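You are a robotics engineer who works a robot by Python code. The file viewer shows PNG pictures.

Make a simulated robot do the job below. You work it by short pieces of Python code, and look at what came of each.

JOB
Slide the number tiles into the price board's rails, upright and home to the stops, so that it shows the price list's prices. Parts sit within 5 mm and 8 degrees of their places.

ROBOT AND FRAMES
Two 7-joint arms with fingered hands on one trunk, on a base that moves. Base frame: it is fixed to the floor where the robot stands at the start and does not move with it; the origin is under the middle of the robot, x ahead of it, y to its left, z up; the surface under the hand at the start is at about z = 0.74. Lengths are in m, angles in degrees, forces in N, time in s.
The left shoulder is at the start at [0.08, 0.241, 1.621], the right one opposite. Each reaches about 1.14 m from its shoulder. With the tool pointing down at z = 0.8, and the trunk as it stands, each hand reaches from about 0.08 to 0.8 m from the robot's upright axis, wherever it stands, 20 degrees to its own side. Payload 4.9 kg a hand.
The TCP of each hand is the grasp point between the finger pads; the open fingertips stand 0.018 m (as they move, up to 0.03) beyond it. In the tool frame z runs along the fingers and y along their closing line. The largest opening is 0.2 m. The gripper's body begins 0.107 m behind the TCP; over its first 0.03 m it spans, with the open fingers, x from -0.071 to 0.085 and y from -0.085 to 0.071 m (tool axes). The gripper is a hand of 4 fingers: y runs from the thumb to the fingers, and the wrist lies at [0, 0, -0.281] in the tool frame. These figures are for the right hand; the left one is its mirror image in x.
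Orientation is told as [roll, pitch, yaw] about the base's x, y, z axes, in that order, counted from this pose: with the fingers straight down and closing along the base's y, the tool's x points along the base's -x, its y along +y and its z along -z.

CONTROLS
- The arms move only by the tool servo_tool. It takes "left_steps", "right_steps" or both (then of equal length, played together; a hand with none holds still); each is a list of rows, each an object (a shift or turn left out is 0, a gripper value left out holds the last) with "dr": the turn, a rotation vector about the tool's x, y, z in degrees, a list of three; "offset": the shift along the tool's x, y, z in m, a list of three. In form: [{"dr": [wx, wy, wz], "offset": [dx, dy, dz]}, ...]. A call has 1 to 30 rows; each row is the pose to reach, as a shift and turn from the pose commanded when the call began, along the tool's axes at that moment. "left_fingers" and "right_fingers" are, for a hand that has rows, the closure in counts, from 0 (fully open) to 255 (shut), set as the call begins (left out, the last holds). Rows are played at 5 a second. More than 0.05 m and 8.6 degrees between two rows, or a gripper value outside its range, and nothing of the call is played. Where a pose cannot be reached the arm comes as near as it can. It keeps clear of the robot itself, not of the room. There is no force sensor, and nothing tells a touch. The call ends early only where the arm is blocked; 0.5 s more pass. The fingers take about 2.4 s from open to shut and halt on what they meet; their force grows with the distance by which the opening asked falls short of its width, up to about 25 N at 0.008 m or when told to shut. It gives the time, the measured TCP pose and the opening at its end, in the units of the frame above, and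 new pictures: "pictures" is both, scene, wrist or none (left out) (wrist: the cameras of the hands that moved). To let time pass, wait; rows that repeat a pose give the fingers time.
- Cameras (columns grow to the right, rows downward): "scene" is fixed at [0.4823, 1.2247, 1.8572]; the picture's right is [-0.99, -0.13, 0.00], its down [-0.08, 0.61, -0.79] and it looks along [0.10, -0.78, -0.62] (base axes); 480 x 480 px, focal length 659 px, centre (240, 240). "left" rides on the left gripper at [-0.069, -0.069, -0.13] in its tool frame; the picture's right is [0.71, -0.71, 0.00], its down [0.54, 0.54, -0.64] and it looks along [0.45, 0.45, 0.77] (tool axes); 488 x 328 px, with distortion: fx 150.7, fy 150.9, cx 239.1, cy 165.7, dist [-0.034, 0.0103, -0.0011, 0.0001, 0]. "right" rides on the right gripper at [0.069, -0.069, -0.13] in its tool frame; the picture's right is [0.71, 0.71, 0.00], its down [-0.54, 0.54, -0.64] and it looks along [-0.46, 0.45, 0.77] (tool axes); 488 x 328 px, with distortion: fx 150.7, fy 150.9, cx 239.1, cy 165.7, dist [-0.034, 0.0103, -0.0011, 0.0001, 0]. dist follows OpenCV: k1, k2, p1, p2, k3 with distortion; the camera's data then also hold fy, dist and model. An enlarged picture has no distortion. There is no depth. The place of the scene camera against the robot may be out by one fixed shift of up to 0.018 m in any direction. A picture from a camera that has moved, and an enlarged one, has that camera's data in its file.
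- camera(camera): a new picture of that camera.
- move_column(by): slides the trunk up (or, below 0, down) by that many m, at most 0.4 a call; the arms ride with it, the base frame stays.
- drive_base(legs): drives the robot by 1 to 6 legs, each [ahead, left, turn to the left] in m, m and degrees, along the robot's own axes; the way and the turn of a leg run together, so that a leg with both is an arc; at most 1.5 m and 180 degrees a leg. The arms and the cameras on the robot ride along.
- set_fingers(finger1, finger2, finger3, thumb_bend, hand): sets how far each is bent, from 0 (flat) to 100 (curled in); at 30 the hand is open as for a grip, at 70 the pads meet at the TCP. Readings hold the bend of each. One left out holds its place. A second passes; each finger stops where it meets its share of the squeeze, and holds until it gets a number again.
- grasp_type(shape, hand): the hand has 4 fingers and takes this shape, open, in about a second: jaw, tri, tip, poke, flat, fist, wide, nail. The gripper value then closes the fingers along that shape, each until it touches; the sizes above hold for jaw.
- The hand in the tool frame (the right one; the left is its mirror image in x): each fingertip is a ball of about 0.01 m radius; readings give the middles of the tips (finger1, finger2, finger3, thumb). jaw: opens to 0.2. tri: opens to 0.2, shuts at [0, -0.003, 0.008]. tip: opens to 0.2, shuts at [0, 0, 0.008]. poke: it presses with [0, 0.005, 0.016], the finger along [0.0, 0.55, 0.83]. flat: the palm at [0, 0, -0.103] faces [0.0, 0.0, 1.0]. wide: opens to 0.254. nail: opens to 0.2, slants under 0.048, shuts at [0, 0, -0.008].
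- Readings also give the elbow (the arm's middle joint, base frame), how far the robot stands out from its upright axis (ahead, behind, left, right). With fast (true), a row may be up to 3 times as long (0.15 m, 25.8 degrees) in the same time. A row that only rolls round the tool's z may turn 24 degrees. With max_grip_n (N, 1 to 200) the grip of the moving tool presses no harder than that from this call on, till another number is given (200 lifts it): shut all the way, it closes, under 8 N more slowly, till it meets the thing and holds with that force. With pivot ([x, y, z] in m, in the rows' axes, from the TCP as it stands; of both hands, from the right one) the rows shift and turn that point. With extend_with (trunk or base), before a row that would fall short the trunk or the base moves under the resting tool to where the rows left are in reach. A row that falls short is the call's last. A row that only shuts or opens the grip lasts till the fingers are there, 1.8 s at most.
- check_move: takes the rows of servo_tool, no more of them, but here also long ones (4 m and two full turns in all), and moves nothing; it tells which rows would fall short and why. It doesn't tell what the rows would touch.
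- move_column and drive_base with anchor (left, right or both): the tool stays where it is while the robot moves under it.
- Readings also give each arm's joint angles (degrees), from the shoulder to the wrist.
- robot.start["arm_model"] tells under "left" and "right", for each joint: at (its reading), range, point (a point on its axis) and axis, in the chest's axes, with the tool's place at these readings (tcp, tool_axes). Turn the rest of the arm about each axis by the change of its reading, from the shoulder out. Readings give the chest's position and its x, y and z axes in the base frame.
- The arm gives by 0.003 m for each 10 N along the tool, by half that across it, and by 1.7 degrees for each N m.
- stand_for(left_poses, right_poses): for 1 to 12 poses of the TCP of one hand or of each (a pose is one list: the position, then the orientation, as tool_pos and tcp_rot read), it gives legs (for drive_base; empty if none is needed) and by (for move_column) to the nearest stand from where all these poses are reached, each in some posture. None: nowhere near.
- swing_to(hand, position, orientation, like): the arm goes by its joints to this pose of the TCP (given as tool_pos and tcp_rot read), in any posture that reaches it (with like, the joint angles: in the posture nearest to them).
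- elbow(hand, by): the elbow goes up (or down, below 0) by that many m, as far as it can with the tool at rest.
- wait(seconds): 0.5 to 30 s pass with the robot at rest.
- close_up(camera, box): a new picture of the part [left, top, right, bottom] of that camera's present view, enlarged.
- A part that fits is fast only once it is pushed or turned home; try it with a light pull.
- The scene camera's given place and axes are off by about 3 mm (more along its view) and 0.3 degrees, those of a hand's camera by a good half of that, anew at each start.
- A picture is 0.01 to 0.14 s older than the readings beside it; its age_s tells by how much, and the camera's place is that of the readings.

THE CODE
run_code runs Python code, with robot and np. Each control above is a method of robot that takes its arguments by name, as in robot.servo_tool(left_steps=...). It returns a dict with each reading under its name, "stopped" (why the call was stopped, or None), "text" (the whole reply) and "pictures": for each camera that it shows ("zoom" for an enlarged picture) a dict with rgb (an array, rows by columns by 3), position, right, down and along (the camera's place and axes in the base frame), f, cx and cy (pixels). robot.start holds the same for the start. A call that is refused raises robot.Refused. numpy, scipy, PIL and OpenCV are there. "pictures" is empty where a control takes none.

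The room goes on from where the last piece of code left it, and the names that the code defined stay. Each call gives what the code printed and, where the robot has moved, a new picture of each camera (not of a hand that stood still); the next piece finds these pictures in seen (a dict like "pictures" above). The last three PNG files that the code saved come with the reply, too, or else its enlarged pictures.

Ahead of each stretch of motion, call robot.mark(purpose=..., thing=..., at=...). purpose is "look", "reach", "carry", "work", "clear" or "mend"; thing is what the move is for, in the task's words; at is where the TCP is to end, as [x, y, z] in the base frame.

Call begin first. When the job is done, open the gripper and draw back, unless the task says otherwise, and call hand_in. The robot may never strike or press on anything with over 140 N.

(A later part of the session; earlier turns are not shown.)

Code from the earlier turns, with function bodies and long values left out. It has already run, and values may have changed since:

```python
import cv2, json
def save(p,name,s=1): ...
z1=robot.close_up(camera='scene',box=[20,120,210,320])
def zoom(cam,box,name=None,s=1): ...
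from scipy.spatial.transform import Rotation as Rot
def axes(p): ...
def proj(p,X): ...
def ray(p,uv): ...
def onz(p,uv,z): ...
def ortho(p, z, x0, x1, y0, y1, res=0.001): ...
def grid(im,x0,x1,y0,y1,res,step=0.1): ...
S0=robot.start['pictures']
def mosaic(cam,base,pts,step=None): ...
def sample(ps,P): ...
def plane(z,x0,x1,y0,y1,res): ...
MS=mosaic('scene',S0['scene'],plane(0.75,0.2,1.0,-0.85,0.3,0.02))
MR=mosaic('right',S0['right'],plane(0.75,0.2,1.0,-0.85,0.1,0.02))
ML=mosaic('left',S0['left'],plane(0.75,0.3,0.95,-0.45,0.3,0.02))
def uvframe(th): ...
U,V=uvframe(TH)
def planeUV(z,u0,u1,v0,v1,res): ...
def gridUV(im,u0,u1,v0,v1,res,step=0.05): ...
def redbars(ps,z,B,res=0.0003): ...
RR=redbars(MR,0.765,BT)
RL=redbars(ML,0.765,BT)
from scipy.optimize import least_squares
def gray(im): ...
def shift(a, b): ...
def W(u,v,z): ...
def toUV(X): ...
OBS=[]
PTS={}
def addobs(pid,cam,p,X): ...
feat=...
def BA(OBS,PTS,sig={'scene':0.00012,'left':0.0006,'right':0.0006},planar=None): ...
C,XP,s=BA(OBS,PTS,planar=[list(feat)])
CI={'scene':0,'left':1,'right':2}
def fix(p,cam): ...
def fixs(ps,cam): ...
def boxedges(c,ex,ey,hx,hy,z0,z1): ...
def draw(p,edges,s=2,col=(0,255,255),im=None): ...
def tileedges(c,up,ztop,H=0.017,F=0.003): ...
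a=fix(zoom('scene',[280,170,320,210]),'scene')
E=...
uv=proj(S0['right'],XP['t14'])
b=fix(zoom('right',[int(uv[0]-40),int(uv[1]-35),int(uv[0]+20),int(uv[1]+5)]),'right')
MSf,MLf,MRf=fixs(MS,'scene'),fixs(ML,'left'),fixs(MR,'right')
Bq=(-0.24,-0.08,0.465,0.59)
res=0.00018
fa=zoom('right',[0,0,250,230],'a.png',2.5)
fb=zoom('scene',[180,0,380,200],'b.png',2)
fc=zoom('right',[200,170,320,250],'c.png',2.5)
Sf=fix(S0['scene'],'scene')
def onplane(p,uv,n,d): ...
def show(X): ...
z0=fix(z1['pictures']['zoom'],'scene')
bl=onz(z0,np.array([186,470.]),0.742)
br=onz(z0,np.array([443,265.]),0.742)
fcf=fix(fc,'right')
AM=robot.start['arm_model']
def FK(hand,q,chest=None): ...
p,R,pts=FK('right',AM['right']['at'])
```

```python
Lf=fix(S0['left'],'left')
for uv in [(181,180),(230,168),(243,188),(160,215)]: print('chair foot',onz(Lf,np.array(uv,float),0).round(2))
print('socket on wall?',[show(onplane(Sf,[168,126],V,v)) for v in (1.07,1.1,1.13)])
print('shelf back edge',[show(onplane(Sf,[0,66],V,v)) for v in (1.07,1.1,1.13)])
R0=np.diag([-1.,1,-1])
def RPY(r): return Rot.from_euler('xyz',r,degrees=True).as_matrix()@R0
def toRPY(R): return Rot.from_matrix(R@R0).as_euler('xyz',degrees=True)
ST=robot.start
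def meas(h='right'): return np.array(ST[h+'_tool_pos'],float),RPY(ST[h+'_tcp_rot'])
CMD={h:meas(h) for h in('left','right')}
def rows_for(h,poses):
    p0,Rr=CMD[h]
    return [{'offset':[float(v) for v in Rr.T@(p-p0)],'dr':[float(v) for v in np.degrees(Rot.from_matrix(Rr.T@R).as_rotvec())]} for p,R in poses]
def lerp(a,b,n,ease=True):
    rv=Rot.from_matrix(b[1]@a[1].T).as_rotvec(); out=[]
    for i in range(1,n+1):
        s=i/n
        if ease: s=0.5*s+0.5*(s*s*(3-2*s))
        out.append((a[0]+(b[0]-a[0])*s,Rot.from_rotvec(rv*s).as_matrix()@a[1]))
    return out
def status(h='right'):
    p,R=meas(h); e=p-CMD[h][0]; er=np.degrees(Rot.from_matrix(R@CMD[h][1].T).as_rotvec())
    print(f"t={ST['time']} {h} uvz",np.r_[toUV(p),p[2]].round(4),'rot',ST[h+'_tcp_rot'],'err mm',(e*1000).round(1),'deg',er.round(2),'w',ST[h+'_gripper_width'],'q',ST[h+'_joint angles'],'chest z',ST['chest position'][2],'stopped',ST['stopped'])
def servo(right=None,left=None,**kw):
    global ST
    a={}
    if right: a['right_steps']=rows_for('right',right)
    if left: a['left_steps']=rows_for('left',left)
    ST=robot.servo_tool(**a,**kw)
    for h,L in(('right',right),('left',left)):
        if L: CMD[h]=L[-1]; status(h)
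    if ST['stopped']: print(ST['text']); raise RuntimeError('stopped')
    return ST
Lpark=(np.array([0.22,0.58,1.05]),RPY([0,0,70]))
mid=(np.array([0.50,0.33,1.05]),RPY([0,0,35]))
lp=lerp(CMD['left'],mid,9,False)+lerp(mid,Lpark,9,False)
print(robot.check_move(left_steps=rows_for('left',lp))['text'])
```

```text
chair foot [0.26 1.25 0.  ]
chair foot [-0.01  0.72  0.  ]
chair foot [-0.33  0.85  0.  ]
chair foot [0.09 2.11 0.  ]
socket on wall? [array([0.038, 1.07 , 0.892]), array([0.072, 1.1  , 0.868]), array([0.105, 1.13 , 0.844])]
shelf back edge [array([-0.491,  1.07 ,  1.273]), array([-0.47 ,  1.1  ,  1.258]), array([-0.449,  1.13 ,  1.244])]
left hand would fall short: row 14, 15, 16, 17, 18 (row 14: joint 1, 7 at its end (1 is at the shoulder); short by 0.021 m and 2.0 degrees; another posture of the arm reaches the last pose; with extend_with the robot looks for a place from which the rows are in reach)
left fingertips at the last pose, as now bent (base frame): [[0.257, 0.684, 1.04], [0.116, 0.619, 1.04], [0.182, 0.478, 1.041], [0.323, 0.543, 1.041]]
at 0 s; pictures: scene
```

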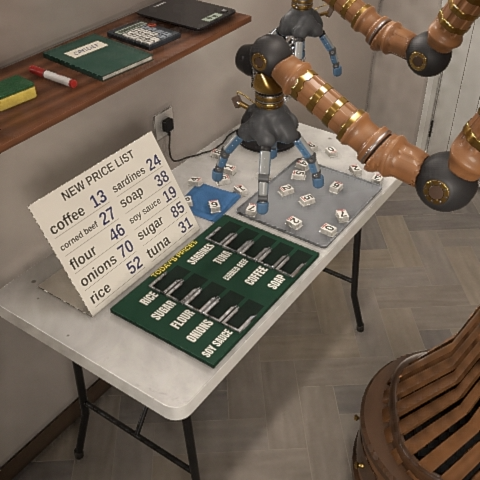

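```python
zc=zoom('left',[140,140,290,240],'a.png',2.5)
B=(-0.8,1.2,-0.2,1.8); res=0.0025
save(grid(ortho(Lf,0.0,*B,res),*B,res,0.2),'b.png')
```

```text
at 0 s; pictures: a.png, b.png
```

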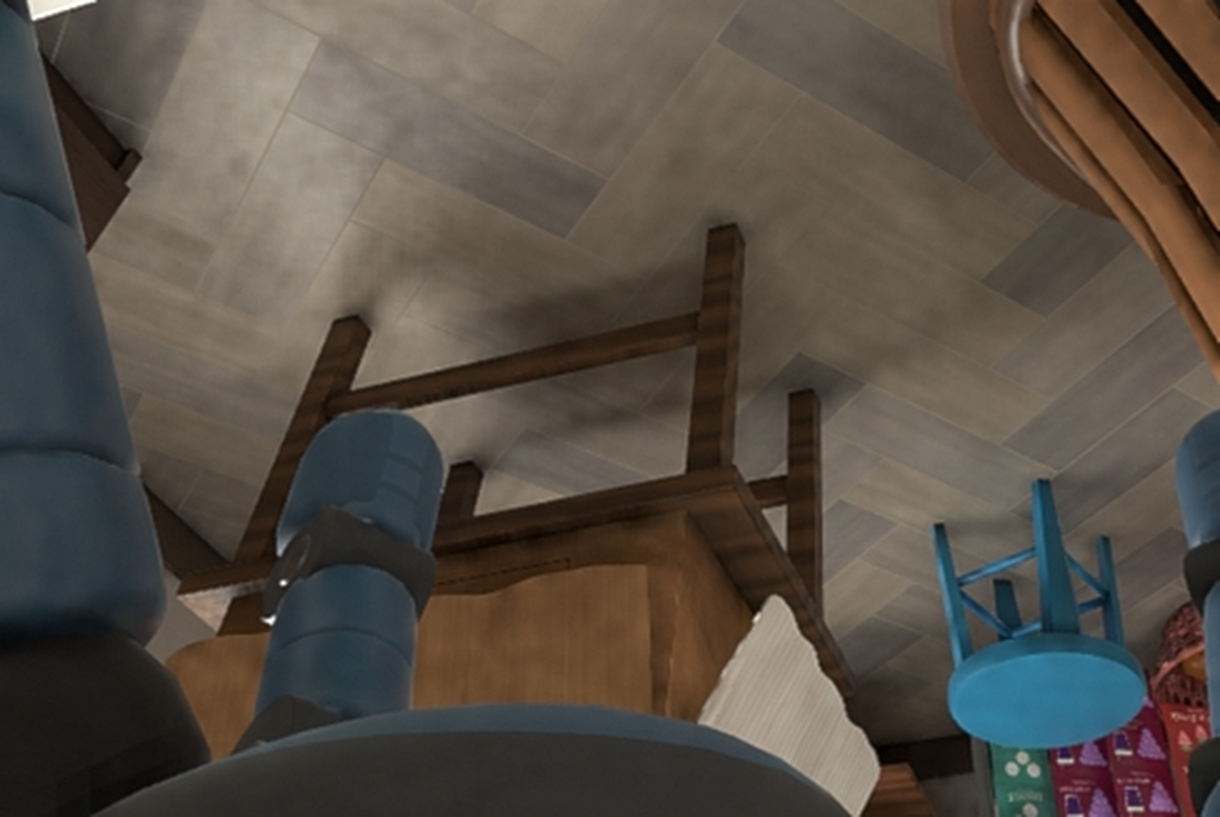

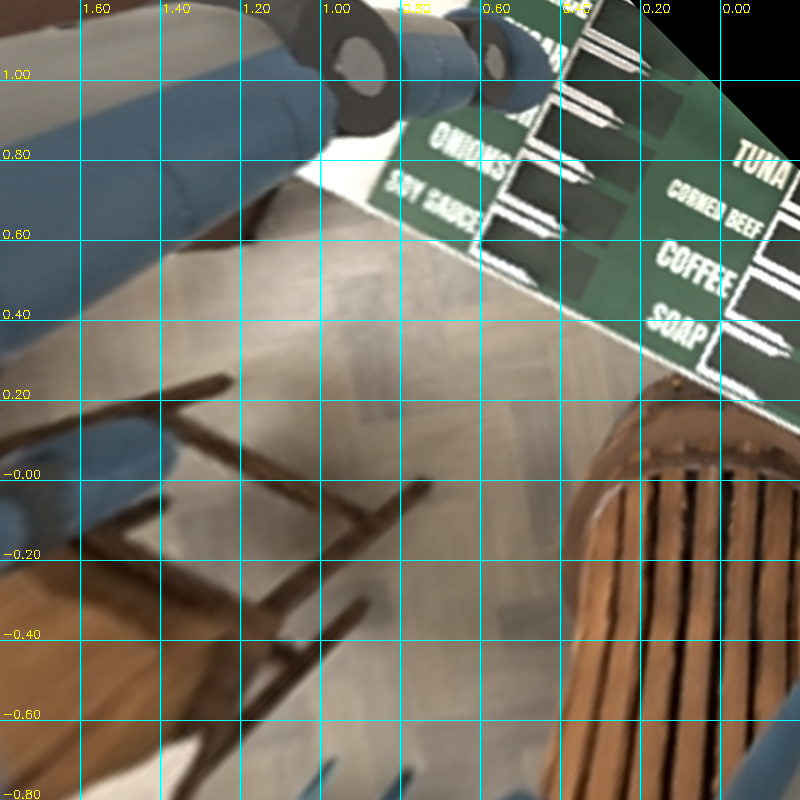

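```python
Lpark=(np.array([0.38,0.46,1.055]),RPY([0,0,50]))
N=20
lp=lerp(CMD['left'],Lpark,N)
p0=CMD['right'][0].copy(); p1=np.array([0.555,-0.39,1.055])
rp=[]
for i in range(1,N+1):
    s=min(1,i/12); s=np.sin(s*np.pi/2)
    a=np.clip((i-2)/18,0,1)
    rp.append((p0+(p1-p0)*s,RPY([0,0,-144*a])))
print(robot.check_move(left_steps=rows_for('left',lp),right_steps=rows_for('right',rp))['text'])
```

```text
every row is in reach
left fingertips at the last pose, as now bent (base frame): [[0.45, 0.545, 1.046], [0.295, 0.532, 1.046], [0.309, 0.377, 1.046], [0.464, 0.39, 1.046]]
right fingertips at the last pose, as now bent (base frame): [[0.642, -0.325, 1.048], [0.618, -0.477, 1.049], [0.465, -0.453, 1.048], [0.489, -0.3, 1.048]]
at 0 s; pictures: scene
```

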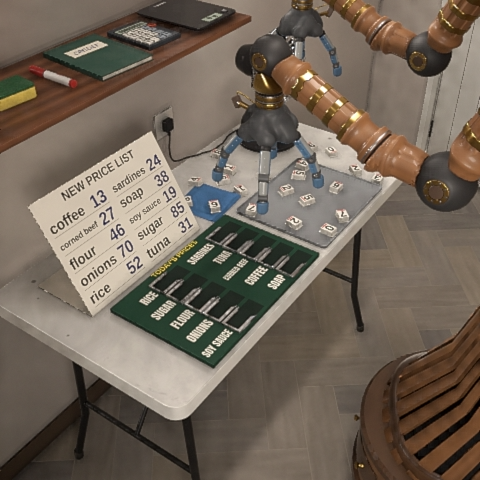

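```python
robot.mark(purpose='reach',thing='number tile 2',at=[0.555,-0.39,1.055])
servo(right=rp,left=lp)
ST=robot.grasp_type(shape='tip',hand='right')
print(ST['text'])
```

```text
t=5.5 right uvz [0.0943 0.6691 1.0564] rot [0.2, -0.2, -143.5] err mm [-1.7  2.2  1.4] deg [-0.28  0.04  0.5 ] w 0.1999 q [69.9, 15.6, -61.4, 108.8, 15.0, -115.5, 51.0] chest z 1.6202 stopped None
t=5.5 left uvz [-0.5828  0.1295  1.053 ] rot [-0.1, -0.3, 50.0] err mm [ 0.   0.5 -2. ] deg [ 0.17 -0.27 -0.  ] w 0.1997 q [106.9, 62.9, -119.7, 125.8, 50.6, -84.5, 168.1] chest z 1.6202 stopped None
time: 6.4
left_tool_pos: [0.3802, 0.4603, 1.053]
left_tcp_rot: [-0.1, -0.3, 50.0]
left_gripper_width: 0.1997
left_shape: jaw
left_bend: [30.0, 30.0, 30.0, 30.0]
left_fingertips: [[-0.1097, 0.0, 0.0079], [-0.0011, 0.1099, 0.0074], [0.1095, 0.0005, 0.0087], [-0.0007, -0.11, 0.0075]]
left_joint angles: [106.9, 62.9, -119.7, 125.8, 50.7, -84.5, 168.1]
left_elbow: [0.0006, 0.6233, 1.3992]
right_tool_pos: [0.5535, -0.3879, 1.0563]
right_tcp_rot: [0.2, -0.2, -143.5]
right_gripper_width: 0.1999
right_shape: tip
right_bend: [0.0, 30.0, 0.0, 30.0]
right_fingertips: [[0.1432, 0.0003, -0.0109], [0.0005, 0.1083, 0.0081], [-0.143, 0.0003, -0.0111], [0.0, -0.1098, 0.0075]]
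right_joint angles: [69.9, 15.7, -61.4, 108.7, 15.0, -115.5, 51.0]
right_elbow: [0.1646, -0.3622, 1.196]
trunk travel left (down, up): [-0.639, 0.201]
robot x, y, heading: [-0.0018, -0.0007, 0.1]
stands out: [0.686, 0.3, 0.717, 0.492]
chest position: [0.0034, 0.0016, 1.6203]
chest axes: [[1.0, 0.0, -0.0023], [0.0, 1.0, -0.0009], [0.0023, 0.0009, 1.0]]
at 6 s; pictures: scene, right, left
```

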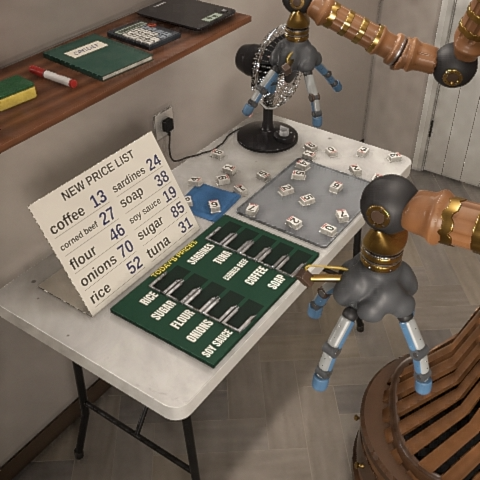

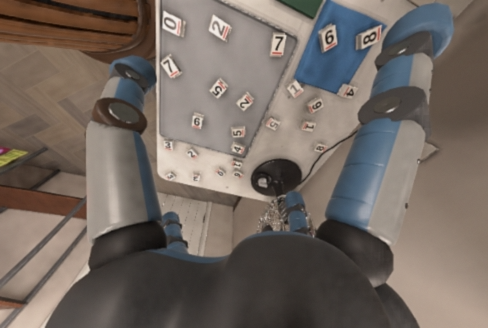

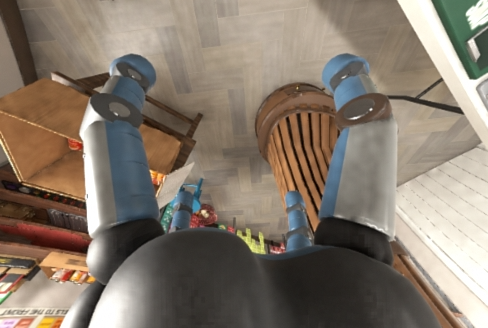

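```python
def region(u0,u1,v0,v1,z=0.755): return planeUV(z,u0,u1,v0,v1,0.015)
S1=seen
MS1=mosaic('scene',S1['scene'],region(-0.15,0.62,0.45,1.06))
MR1=mosaic('right',S1['right'],region(-0.2,0.62,0.45,1.06))
B=(-0.2,0.64,0.42,1.08); res=0.0006
save(gridUV(sample(fixs(MS1,'scene'),planeUV(0.759,*B,res)),*B,res),'a.png')
save(gridUV(sample(fixs(MR1,'right'),planeUV(0.759,*B,res)),*B,res),'b.png')
fan=zoom('scene',[210,10,360,160],'c.png',2)
```

```text
at 6 s; pictures: a.png, b.png, c.png
```

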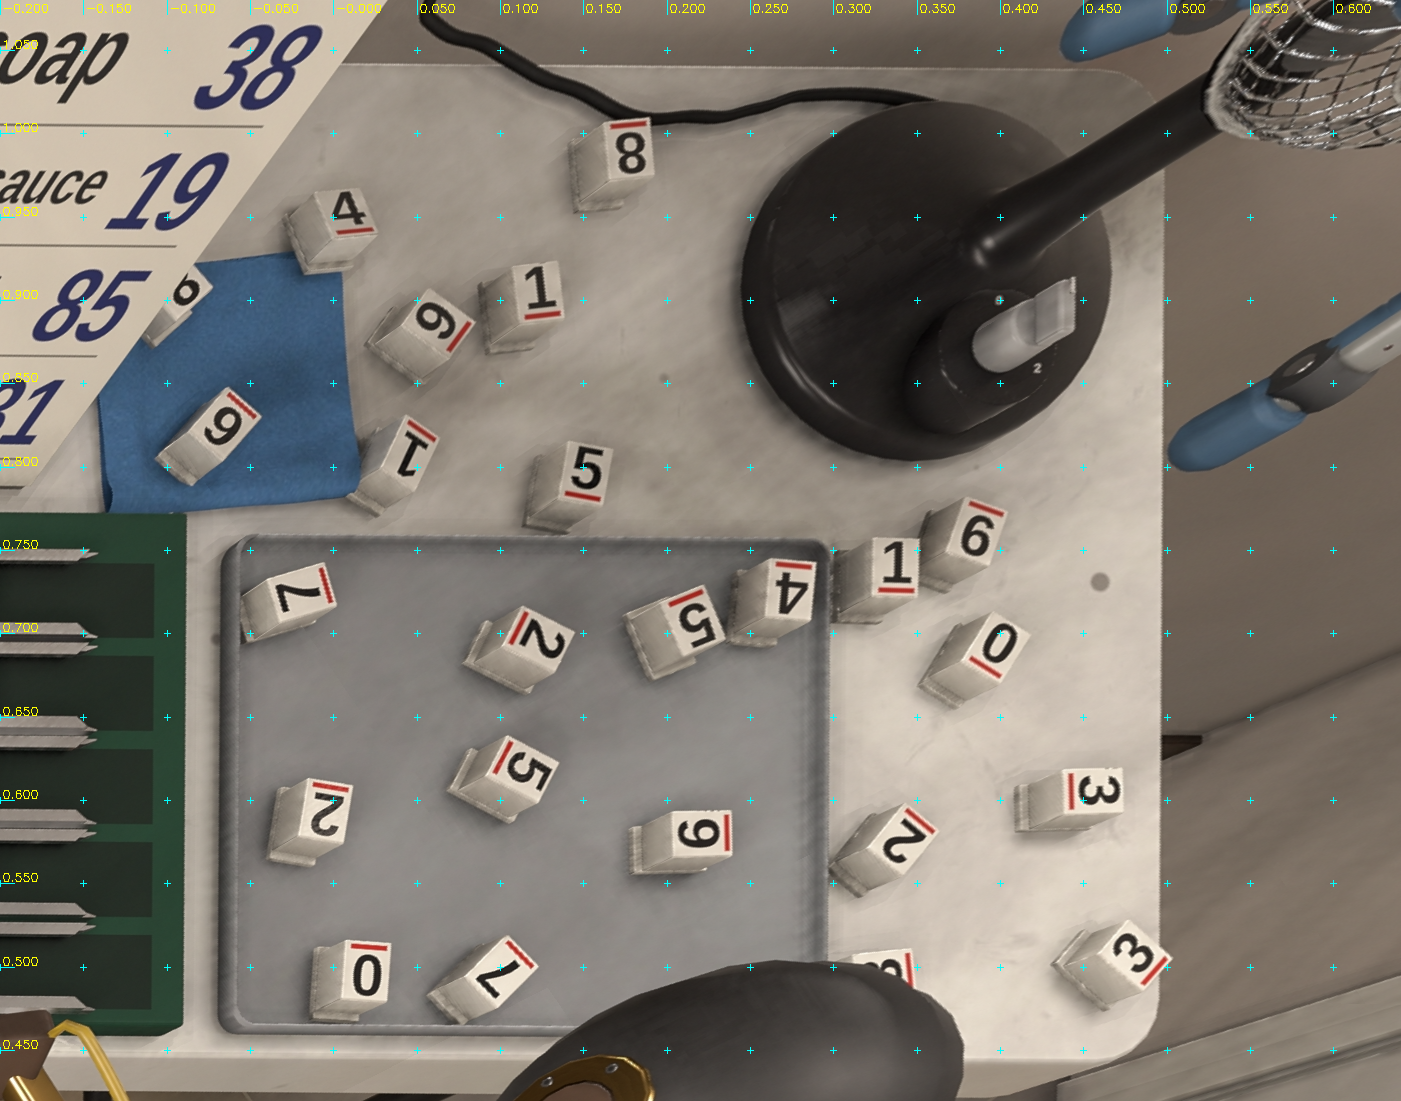

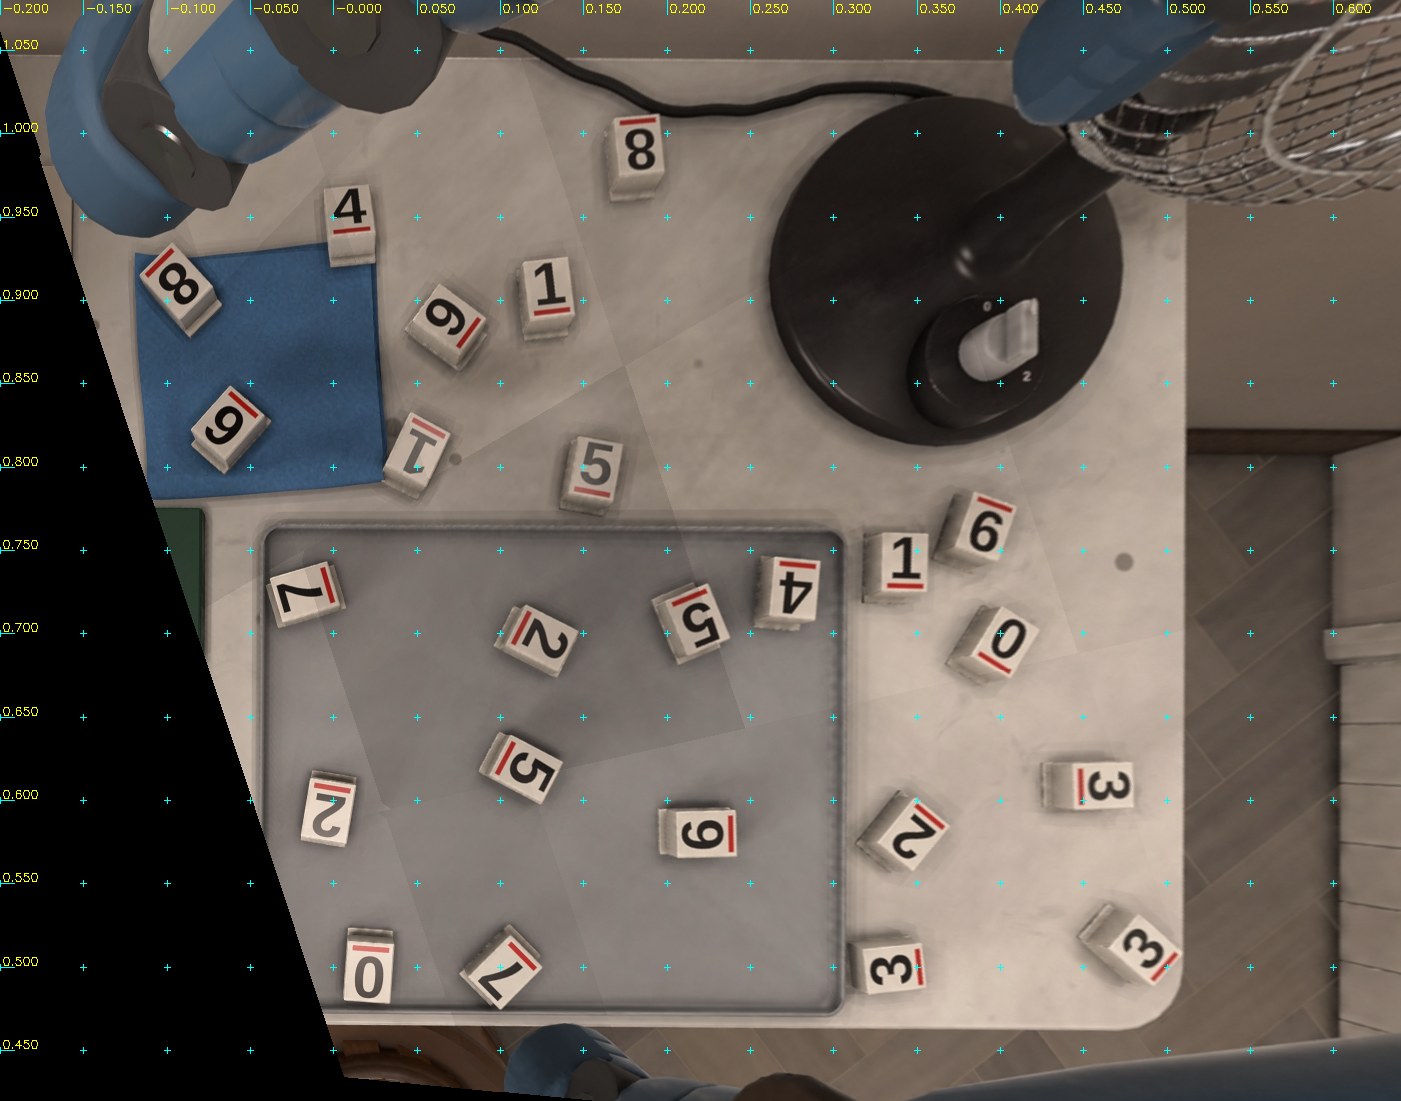

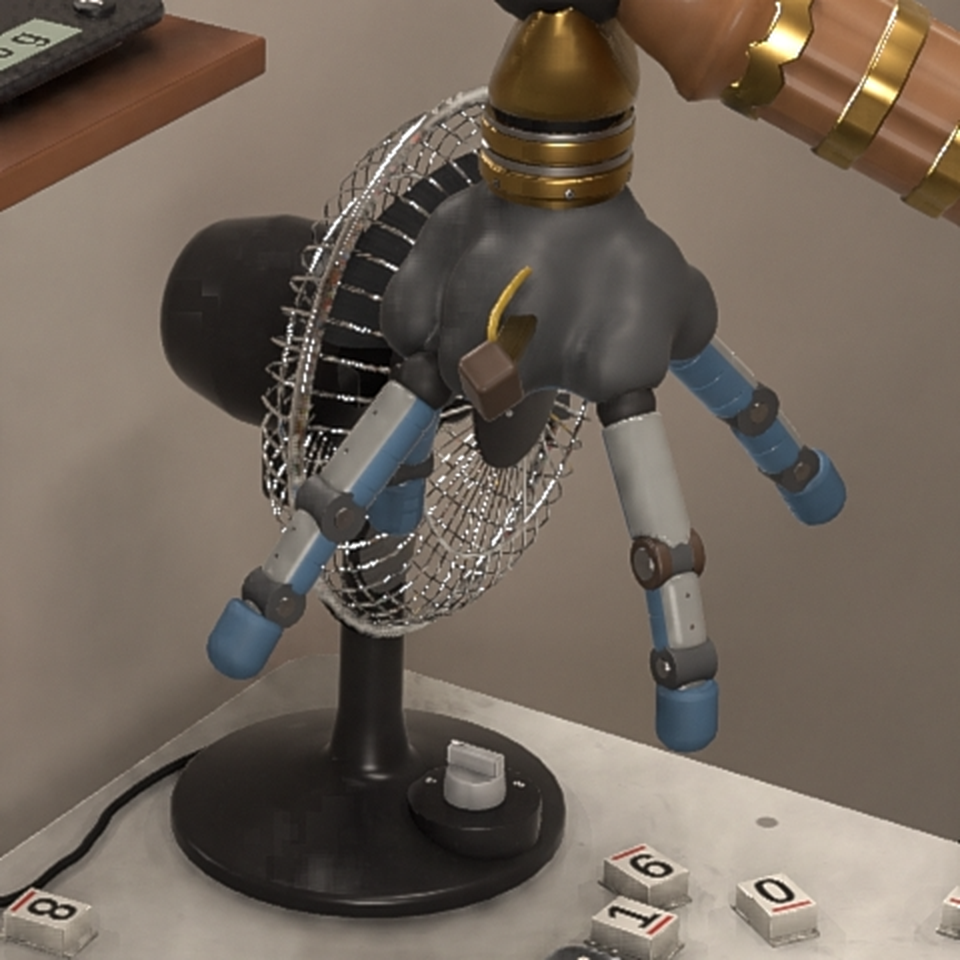

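```python
BT=(-0.15,0.55,0.44,1.05)
RS1=redbars(MS1,0.760,BT); RR1=redbars(MR1,0.760,BT)
print(len(RS1),len(RR1))
# rebuild observations, with view ids
OBS=[o+(o[1]+'0',) for o in OBS if o[0] in feat]; PTS={k:v for k,v in PTS.items() if k in feat}
def addobs(pid,cam,p,X,view):
    d=X-p['position']; OBS.append((pid,cam,p['position'].copy(),axes(p),d/np.linalg.norm(d),view)); PTS.setdefault(pid,X.copy())
RR1.sort(key=lambda t:toUV(t['c'])[0])
ANG={}
for i,t in enumerate(RR1):
    addobs(f't{i}','right',S1['right'],t['c'],'right1'); ANG[i]=[('r1',round(t['ang'],1),round(t['L']*1000,1))]
    for cam,L,SS,view in (('scene',RS1,S1,'scene0'),('left',RL,S0,'left0'),('right',RR,S0,'right0')):
        for s in L:
            if np.linalg.norm(s['c']-t['c'])<0.028 and abs(np.dot(s['up'],t['up']))>0.997 and 0.0205<s['L']<0.0226:
                addobs(f't{i}',cam,SS[cam],s['c'],view); ANG[i].append((view,round(s['ang'],1)))
from scipy.sparse import lil_matrix
def BA(OBS,PTS,planar=None,sv=(0.0004,0.08)):
    sig={'scene':0.00012,'left':0.0005,'right':0.0005}
    from collections import Counter
    cnt=Counter(o[0] for o in OBS); ids=[k for k in PTS if cnt[k]>1]; obs=[o for o in OBS if cnt[o[0]]>1]
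    views=sorted({o[5] for o in obs}); vi={k:i for i,k in enumerate(views)}; pi={k:i for i,k in enumerate(ids)}; nv=len(views)
    oc=np.array([CI[o[1]] for o in obs]); ov=np.array([vi[o[5]] for o in obs]); op=np.array([pi[o[0]] for o in obs])
    pos=np.array([o[2] for o in obs]); Rs=np.array([o[3] for o in obs]); dc=np.array([o[3].T@o[4] for o in obs]); sg=np.array([sig[o[1]] for o in obs])
    vs=np.array([1e-3 if v.startswith('scene') else 1 for v in views])
    def f(x):
        c=x[:18].reshape(3,6); v=x[18:18+6*nv].reshape(nv,6); X=x[18+6*nv:].reshape(-1,3)
        k=c[oc]+v[ov]*vs[ov,None]; p=pos+np.einsum('nij,nj->ni',Rs,k[:,:3]); dd=np.einsum('nij,nj->ni',Rs,Rot.from_rotvec(k[:,3:]).apply(dc))
        e=X[op]-p; e/=np.linalg.norm(e,axis=1,keepdims=True); r=[(np.cross(e,dd)/sg[:,None]).ravel()]
        r+=[c[0,:3]/0.01,c[0,3:]/np.radians(0.25),c[1:,:3].ravel()/0.0017,c[1:,3:].ravel()/np.radians(0.17),v[:,:3].ravel()/sv[0],v[:,3:].ravel()/np.radians(sv[1])]
        for g in planar or []:
            z=np.array([X[pi[k],2] for k in g if k in pi]); r.append((z-z.mean())/0.0001)
        return np.concatenate(r)
    x0=np.r_[np.zeros(18+6*nv),np.array([PTS[k] for k in ids]).ravel()]
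    s=least_squares(f,x0,x_scale=1e-3)
    Vw={k:s.x[18+6*i:24+6*i]*vs[i] for k,i in vi.items()}
    return s.x[:18].reshape(3,6),Vw,{k:s.x[18+6*nv+3*i:21+6*nv+3*i] for i,k in enumerate(ids)},s
C,VW,XP,s=BA(OBS,PTS,planar=[list(feat)])
print(C[:,:3].round(4),np.degrees(C[:,3:]).round(3),np.sqrt(np.mean(s.fun**2)))
for k,v in VW.items(): print(k,(v[:3]*1000).round(2),np.degrees(v[3:]).round(3))
for k,x in XP.items(): print(k,np.r_[toUV(x),x[2]].round(4),ANG.get(int(k[1:])) if k[1:].isdigit() else '')
def patch(ps,c,up,z,half=0.024,res=0.0003):
    ex=np.array([up[1],-up[0],0]); ey=np.array([up[0],up[1],0]); g=np.arange(-half,half,res)+res/2
    P=np.r_[c[:2],z]+g[None,:,None]*ex-g[:,None,None]*ey; return sample(ps,P)
ims=[]
for i,t in enumerate(RR1):
    im=patch(MR1,t['c'][:2]+t['up']*0.014,t['up'],0.76).copy(); cv2.putText(im,str(i),(2,16),0,0.6,(0,255,255),2); ims.append(im)
while len(ims)%8: ims.append(ims[0]*0)
save(np.vstack([np.hstack(ims[i:i+8]) for i in range(0,len(ims),8)]),'a.png')
```

```text
23 24
[[-0.0033 -0.0009  0.002 ]
 [ 0.0009  0.0002 -0.0007]
 [-0.0008 -0.002  -0.0009]] [[ 0.063 -0.115  0.131]
 [ 0.053  0.053  0.053]
 [-0.016  0.056  0.046]] 0.18473170972665023
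left0 [ 0.05  0.01 -0.04] [0.012 0.012 0.012]
right0 [-0.04  0.13 -0.19] [-0.027  0.021 -0.013]
right1 [-0.01 -0.24  0.14] [ 0.023 -0.009  0.024]
scene0 [-0. -0.  0.] [ 0. -0.  0.]
rice [-0.4689  0.7287  0.7562] 
onions [-0.4883  0.5603  0.7562] 
soy [-0.5014  0.5042  0.7562] 
sard [-0.261   0.7266  0.7562] 
tuna [-0.2411  0.6705  0.7562] 
corn [-0.2613  0.6144  0.7562] 
coffee [-0.2515  0.5583  0.7562] 
soap [-0.2417  0.5011  0.7562] 
t0 [-0.1049  0.9188  0.7624] [('r1', np.float64(-162.1), np.float64(22.6)), ('right0', np.float64(-160.5))]
t1 [-0.0555  0.8349  0.761 ] [('r1', np.float64(111.6), np.float64(22.1)), ('scene0', np.float64(112.1)), ('right0', np.float64(112.7))]
t2 [-0.0052  0.7272  0.7611] [('r1', np.float64(79.3), np.float64(22.2)), ('scene0', np.float64(79.5)), ('right0', np.float64(79.5))]
t3 [-0.0025  0.6062  0.7612] [('r1', np.float64(143.3), np.float64(22.0)), ('scene0', np.float64(143.6)), ('left0', np.float64(143.3)), ('right0', np.float64(143.6))]
t4 [0.0094 0.9372 0.7635] [('r1', np.float64(-21.1), np.float64(22.3)), ('scene0', np.float64(-21.6)), ('right0', np.float64(-21.8))]
t5 [0.0204 0.5103 0.7614] [('r1', np.float64(148.6), np.float64(21.8)), ('scene0', np.float64(148.9)), ('right0', np.float64(-31.3))]
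t7 [0.0798 0.8799 0.7569] [('r1', np.float64(26.6), np.float64(21.9)), ('scene0', np.float64(26.4)), ('right0', np.float64(26.7))]
t8 [0.1007 0.6239 0.7612] [('r1', np.float64(-144.7), np.float64(22.1)), ('scene0', np.float64(-144.9)), ('right0', np.float64(-144.9))]
t9 [0.1102 0.7015 0.7612] [('r1', np.float64(-143.8), np.float64(22.1)), ('scene0', np.float64(-143.8)), ('right0', np.float64(-144.0))]
t10 [0.1107 0.5059 0.7614] [('r1', np.float64(107.7), np.float64(22.2)), ('scene0', np.float64(108.1)), ('left0', np.float64(107.9))]
t11 [0.13   0.8927 0.757 ] [('r1', np.float64(-20.3), np.float64(21.8)), ('scene0', np.float64(-20.1)), ('right0', np.float64(-20.4))]
t12 [0.1541 0.7838 0.7572] [('r1', np.float64(-37.4), np.float64(21.3)), ('scene0', np.float64(-37.1)), ('right0', np.float64(-37.4))]
t13 [0.1818 1.0073 0.7568] [('r1', np.float64(158.4), np.float64(21.7)), ('scene0', np.float64(158.5))]
t14 [0.2104 0.7194 0.7612] [('r1', np.float64(175.1), np.float64(22.2)), ('scene0', np.float64(175.2)), ('right0', np.float64(175.2))]
t15 [0.2348 0.5787 0.7613] [('r1', np.float64(64.3), np.float64(21.9)), ('scene0', np.float64(64.3)), ('right0', np.float64(64.0))]
t16 [0.275  0.7389 0.7611] [('r1', np.float64(147.8), np.float64(22.0)), ('scene0', np.float64(148.0)), ('right0', np.float64(147.8))]
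t17 [0.3423 0.7272 0.757 ] [('r1', np.float64(-28.4), np.float64(21.8)), ('scene0', np.float64(-28.1)), ('right0', np.float64(-28.8))]
t18 [0.3498 0.4984 0.7575] [('r1', np.float64(69.1), np.float64(21.6)), ('right0', np.float64(68.7))]
t19 [0.3564 0.5884 0.7572] [('r1', np.float64(113.4), np.float64(21.7)), ('scene0', np.float64(113.7)), ('right0', np.float64(113.3))]
t20 [0.3958 0.681  0.757 ] [('r1', np.float64(-58.1), np.float64(21.7)), ('scene0', np.float64(-58.5)), ('right0', np.float64(-59.1))]
t21 [0.3965 0.7761 0.7569] [('r1', np.float64(133.4), np.float64(21.6)), ('scene0', np.float64(134.0)), ('right0', np.float64(133.2))]
t22 [0.4476 0.6062 0.7571] [('r1', np.float64(-115.2), np.float64(21.5)), ('scene0', np.float64(-115.3))]
t23 [0.4972 0.4981 0.7572] [('r1', np.float64(20.8), np.float64(21.3)), ('scene0', np.float64(21.2))]
at 6 s; pictures: a.png
```

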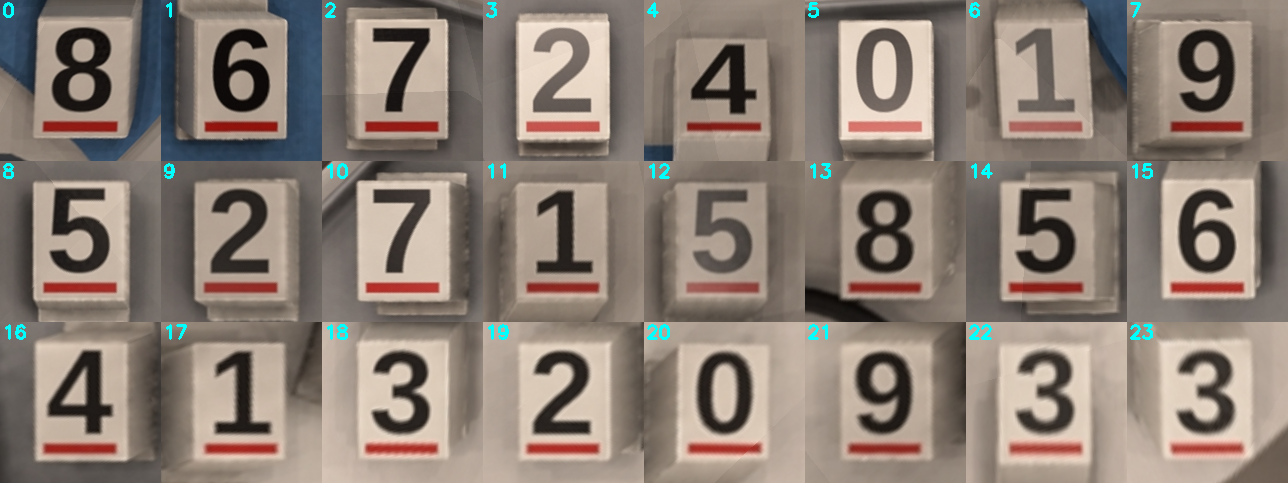

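```python
def tri(obs):
    A=np.zeros((3,3)); b=np.zeros(3)
    for p,uv in obs:
        d=ray(p,np.array(uv,float)); M=np.eye(3)-np.outer(d,d); A+=M; b+=M@p['position']
    X=np.linalg.solve(A,b); return X,[np.linalg.norm(proj(p,X)-uv).round(1) for p,uv in obs]
fanf=fix(fan,'scene'); faf=fix(fa,'right')
hub,e=tri([(fanf,np.array([515,405.])/2),(faf,np.array([545,285.])/2.5)]); print('hub',show(hub),e)
# hand links in tool frame
p,R=meas()
for nm,uv in (('base',(425,372)),('k1',(330,507)),('k2',(274,598)),('tip',(237,648))):
    X=onplane(fanf,np.array(uv)/2,R[:,1],np.dot(p,R[:,1])); print('f1',nm,(R.T@(X-p)).round(3))
for nm,uv in (('base',(625,400)),('k1',(668,562)),('k2',(685,664)),('tip',(687,725))):
    X=onplane(fanf,np.array(uv)/2,R[:,0],np.dot(p,R[:,0])); print('th',nm,(R.T@(X-p)).round(3))
def circ(c,n,r,k=48):
    n=n/np.linalg.norm(n); a=np.cross(n,[0,0,1.]) if abs(n[2])<0.9 else np.array([1.,0,0]); a/=np.linalg.norm(a); b=np.cross(n,a)
    P=[c+r*(np.cos(t)*a+np.sin(t)*b) for t in np.linspace(0,2*np.pi,k+1)]; return list(zip(P[:-1],P[1:]))
# cage rim fit from silhouette points
rimS=np.array([(480,92),(420,135),(370,195),(335,270),(310,350),(295,450),(305,550),(345,612),(390,632)])/2
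rimR=np.array([(0,632),(100,675),(200,705),(320,730),(620,690),(680,615)])/2.5
def rimres(x):
    c=W(*x[:3]); n=-V*np.cos(x[3])+U*np.sin(x[3]); n=n*np.cos(x[5])+np.array([0,0,np.sin(x[5])])
    P=np.array([e[0] for e in circ(c,n,x[4],720)]); r=[]
    for pp,pts in ((fanf,rimS),(faf,rimR)):
        ok=((P-pp['position'])@pp['along'])>0.01
        uv=proj(pp,P[ok]); r+=[np.min(np.linalg.norm(uv-q,axis=1)) for q in pts]
    d=hub-c; r+=list((d-n*np.dot(d,n))*500); return np.array(r)
s=least_squares(rimres,[0.37,0.87,1.03,0,0.15,0],x_scale=[.01,.01,.01,.1,.01,.1],diff_step=None); FANX=s.x; print(s.x.round(3),np.abs(s.fun).max())
x=s.x; fc_=W(*x[:3]); fn=-V*np.cos(x[3])+U*np.sin(x[3]); fn=fn*np.cos(x[5])+np.array([0,0,np.sin(x[5])]); print('hub depth',np.dot(hub-fc_,fn))
E=circ(fc_,fn,x[4])+circ(hub,fn,0.03)+circ(fc_+fn*0.035,fn,x[4]*0.85)+circ(W(0.36,0.922,0.745),np.array([0,0,1.]),0.107)
save(draw(fanf,E),'a.png'); save(draw(faf,[e for e in E if np.dot(e[0]-faf['position'],faf['along'])>0.03],2.5),'b.png')
```

```text
hub [0.379 0.848 0.993] [np.float64(2.2), np.float64(2.6)]
f1 base [ 0.058 -0.    -0.112]
f1 k1 [ 0.1    0.    -0.064]
f1 k2 [ 0.126 -0.    -0.031]
f1 tip [ 0.143 -0.    -0.013]
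th base [-0.    -0.056 -0.109]
th k1 [ 0.    -0.092 -0.056]
th k2 [-0.    -0.108 -0.019]
th tip [ 0.    -0.113  0.006]
[3.750e-01 8.850e-01 1.002e+00 1.000e-03 1.310e-01 2.000e-03] 4.534916091763647
hub depth 0.03634409487718849
at 6 s; pictures: a.png, b.png
```

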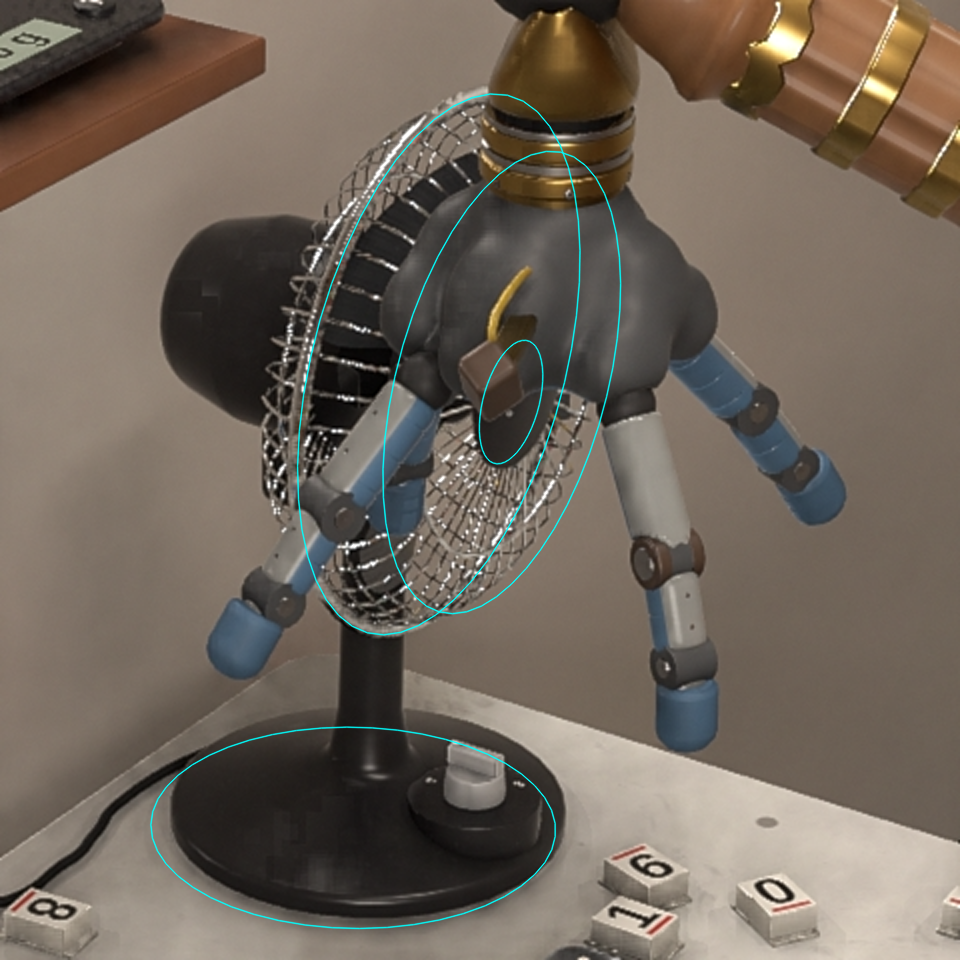

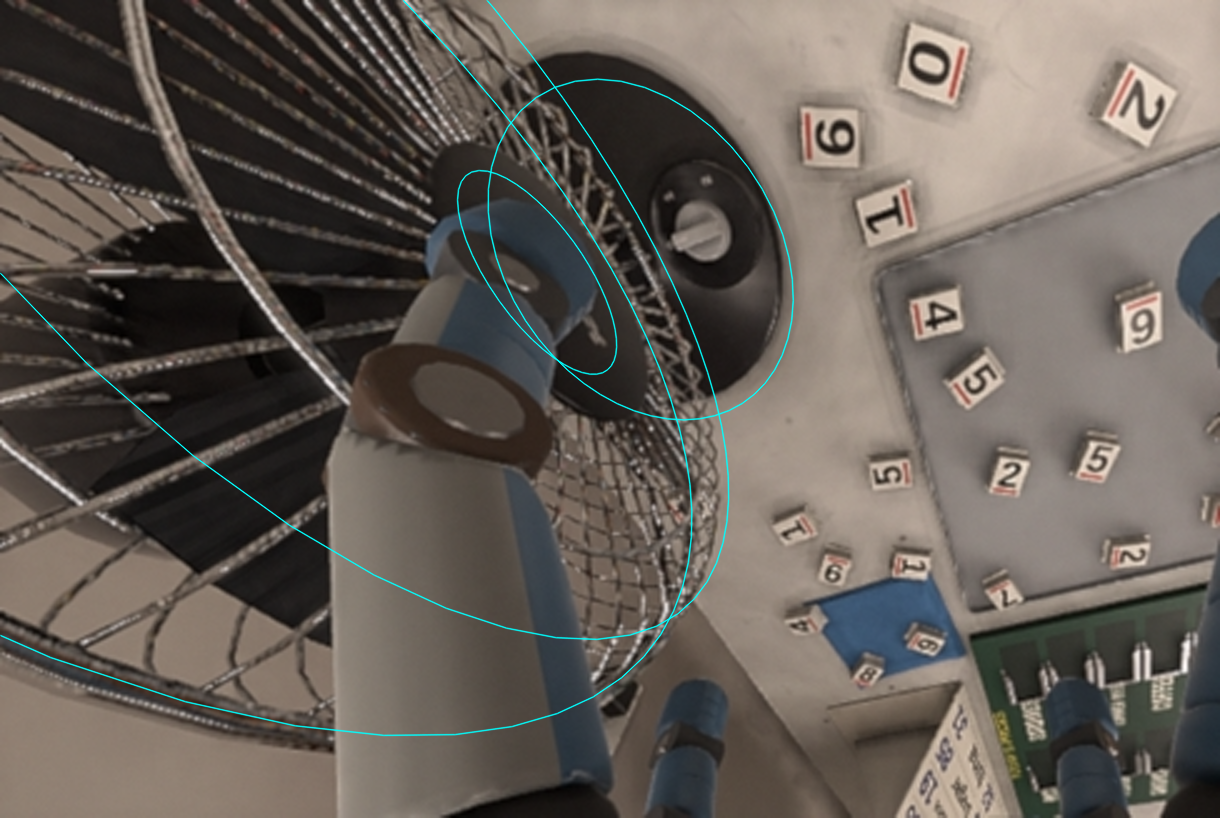

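```python
DIG=[8,6,7,2,4,0,1,9,5,2,7,1,5,8,5,6,4,1,3,2,0,9,3,3]
T={}
for i,t in enumerate(RR1):
    angs=[a[1] for a in ANG[i]]; a0=angs[0]; angs=[a0+((a-a0+90)%180-90) for a in angs]; al=float(np.mean(angs))
    up=np.array([np.cos(np.radians(al)),np.sin(np.radians(al)),0]); X=XP.get(f't{i}',t['c'])
    T[i]=dict(d=DIG[i],c=X+up*0.014,al=al)
    print(i,DIG[i],show(T[i]['c']),round(al,1))
def column(by,**kw):
    global ST
    z0=ST['chest position'][2]; ST=robot.move_column(by=by,**kw)
    for h in('left','right'):
        if kw.get('anchor') not in (h,'both'): CMD[h]=(CMD[h][0]+np.array([0,0,by]),CMD[h][1])
        status(h)
robot.mark(purpose='reach',thing='number tile 2',at=[float(v) for v in T[9]['c'][:2]]+[0.765])
column(-0.25)
```

```text
0 8 [-0.095  0.909  0.762] -161.3
1 6 [-0.065  0.824  0.761] 112.1
2 7 [-0.019  0.723  0.761] 79.4
3 2 [-0.005  0.592  0.761] 143.4
4 4 [0.008 0.951 0.763] -21.5
5 0 [0.019 0.496 0.761] 148.7
6 1 [0.051 0.81  0.76 ] 124.6
7 9 [0.069 0.888 0.757] 26.6
8 5 [0.113 0.617 0.761] -144.8
9 2 [0.123 0.695 0.761] -143.9
10 7 [0.101 0.496 0.761] 107.9
11 1 [0.128 0.907 0.757] -20.3
12 5 [0.157 0.798 0.757] -37.3
13 8 [0.183 0.993 0.757] 158.4
14 5 [0.216 0.706 0.761] 175.2
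15 6 [0.221 0.578 0.761] 64.2
16 4 [0.274 0.725 0.761] 147.9
17 1 [0.343 0.741 0.757] -28.4
18 3 [0.336 0.497 0.757] 68.9
19 2 [0.348 0.578 0.757] 113.5
20 0 [0.403 0.693 0.757] -58.6
21 9 [0.392 0.763 0.757] 133.5
22 3 [0.462 0.607 0.757] -115.2
23 3 [0.487 0.507 0.757] 21.0
t=9.9 left uvz [-0.5841  0.1287  0.8042] rot [-0.1, -0.1, 50.2] err mm [-0.2  2.  -0.8] deg [ 0.01 -0.14  0.2 ] w 0.1997 q [106.8, 63.1, -119.8, 125.6, 50.9, -84.2, 168.2] chest z 1.3733 stopped None
t=9.9 right uvz [0.0948 0.6702 0.8072] rot [0.2, -0.2, -143.5] err mm [-0.9  1.3  2.2] deg [-0.28  0.04  0.5 ] w 0.1996 q [70.5, 16.0, -62.3, 108.6, 15.4, -115.2, 51.3] chest z 1.3733 stopped None
at 10 s; pictures: scene, right, left
```

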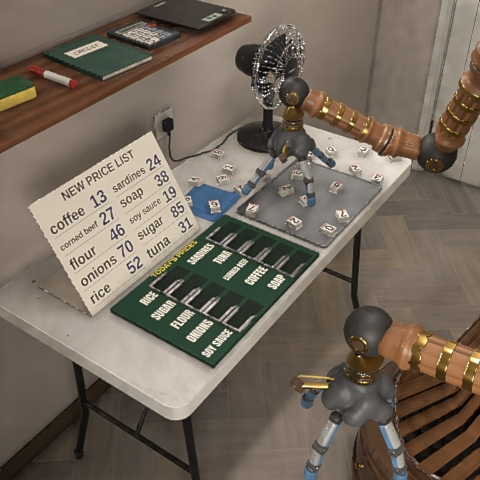

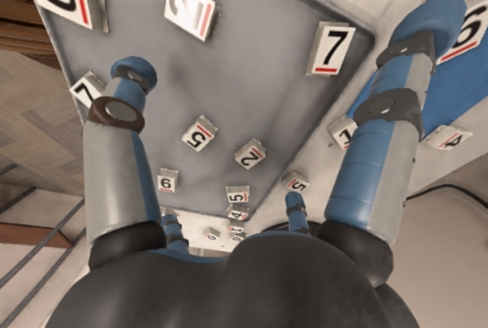

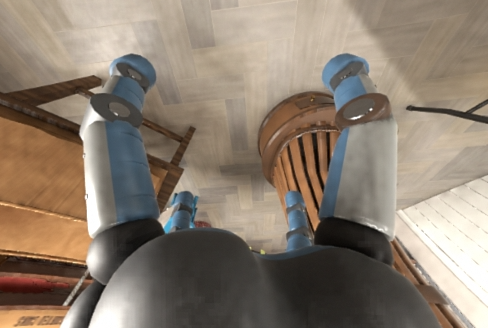

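```python
S2=seen
MR2=mosaic('right',S2['right'],region(-0.12,0.35,0.45,0.95))
RR2=redbars(fixs(MR2,'right'),0.7612,(-0.12,0.35,0.45,0.95))
RR2raw=redbars(MR2,0.7612,(-0.12,0.35,0.45,0.95))
for t in RR2:
    k=min(T,key=lambda k:np.linalg.norm(T[k]['c']-t['c']-0.014*t['up'].tolist().__add__([0]).__getitem__(slice(0,3))[0]*0)) if False else min(T,key=lambda k:np.linalg.norm(T[k]['c'][:2]-t['c'][:2]))
    print(k,((t['c'][:2]+0.014*t['up']-T[k]['c'][:2])*1000).round(1),round(t['ang']-T[k]['al'],1),round(t['L'],4))
for t in RR2raw:
    k=min(T,key=lambda k:np.linalg.norm(T[k]['c'][:2]-t['c'][:2]))
    if k in (2,3,8,9,14,15) and 0.0205<t['L']<0.0228: addobs(f't{k}','right',S2['right'],t['c'],'right2')
C,VW,XP,s=BA(OBS,PTS,planar=[list(feat)])
print(C[:,:3].round(4),np.degrees(C[:,3:]).round(3),np.sqrt(np.mean(s.fun**2)))
for k,v in VW.items(): print(k,(v[:3]*1000).round(2),np.degrees(v[3:]).round(3))
for k in ('corn','t9','t2','t17','t13'): print(k,np.r_[toUV(XP[k]),XP[k][2]].round(4))
B=(-0.09,0.11,0.68,0.85); res=0.0003
save(np.hstack([gridUV(sample(M,planeUV(0.752,*B,res)),*B,res,0.02) for M in (fixs(MS1,'scene'),fixs(MR2,'right'))]),'a.png')
save(np.hstack([gridUV(sample(M,planeUV(0.752,*B,res)),*B,res,0.02) for M in (fixs(MR,'right'),fixs(MR1,'right'))]),'b.png')
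```

```text
4 [ 1.9 -0.9] -0.0 0.0222
1 [-1.4  0.7] -0.5 0.0219
12 [-1.8  6.2] 0.3 0.0217
16 [-0.3  1.8] -0.1 0.0219
2 [-0.7  0.7] -0.1 0.0219
17 [1.5 9.4] -0.0 0.0214
14 [-0.3  1.5] -0.1 0.022
9 [-0.4  1.1] -0.1 0.0219
8 [-0.1  0.8] 0.1 0.022
3 [-0.1  0.5] -0.0 0.0217
15 [0.3 1.2] 0.1 0.0219
5 [-1.4 -2.5] -0.7 0.0149
[[-0.0035  0.0003 -0.0016]
 [ 0.0003  0.0004 -0.0003]
 [-0.0007 -0.0021 -0.0011]] [[ 0.063 -0.112  0.126]
 [ 0.033  0.051  0.05 ]
 [-0.008  0.056  0.04 ]] 0.19959799900976136
left0 [ 0.01  0.02 -0.02] [0.007 0.011 0.011]
right0 [-0.05  0.06 -0.15] [-0.025  0.021 -0.01 ]
right1 [-0.09 -0.37  0.1 ] [ 0.037 -0.025  0.015]
right2 [ 0.09  0.19 -0.01] [-0.013  0.016  0.003]
scene0 [-0.  0. -0.] [ 0. -0.  0.]
corn [-0.2623  0.614   0.7552]
t9 [0.1099 0.7012 0.7602]
t2 [-0.0057  0.727   0.7601]
t17 [0.3426 0.7271 0.7561]
t13 [0.1817 1.0076 0.7558]
at 10 s; pictures: a.png, b.png
```

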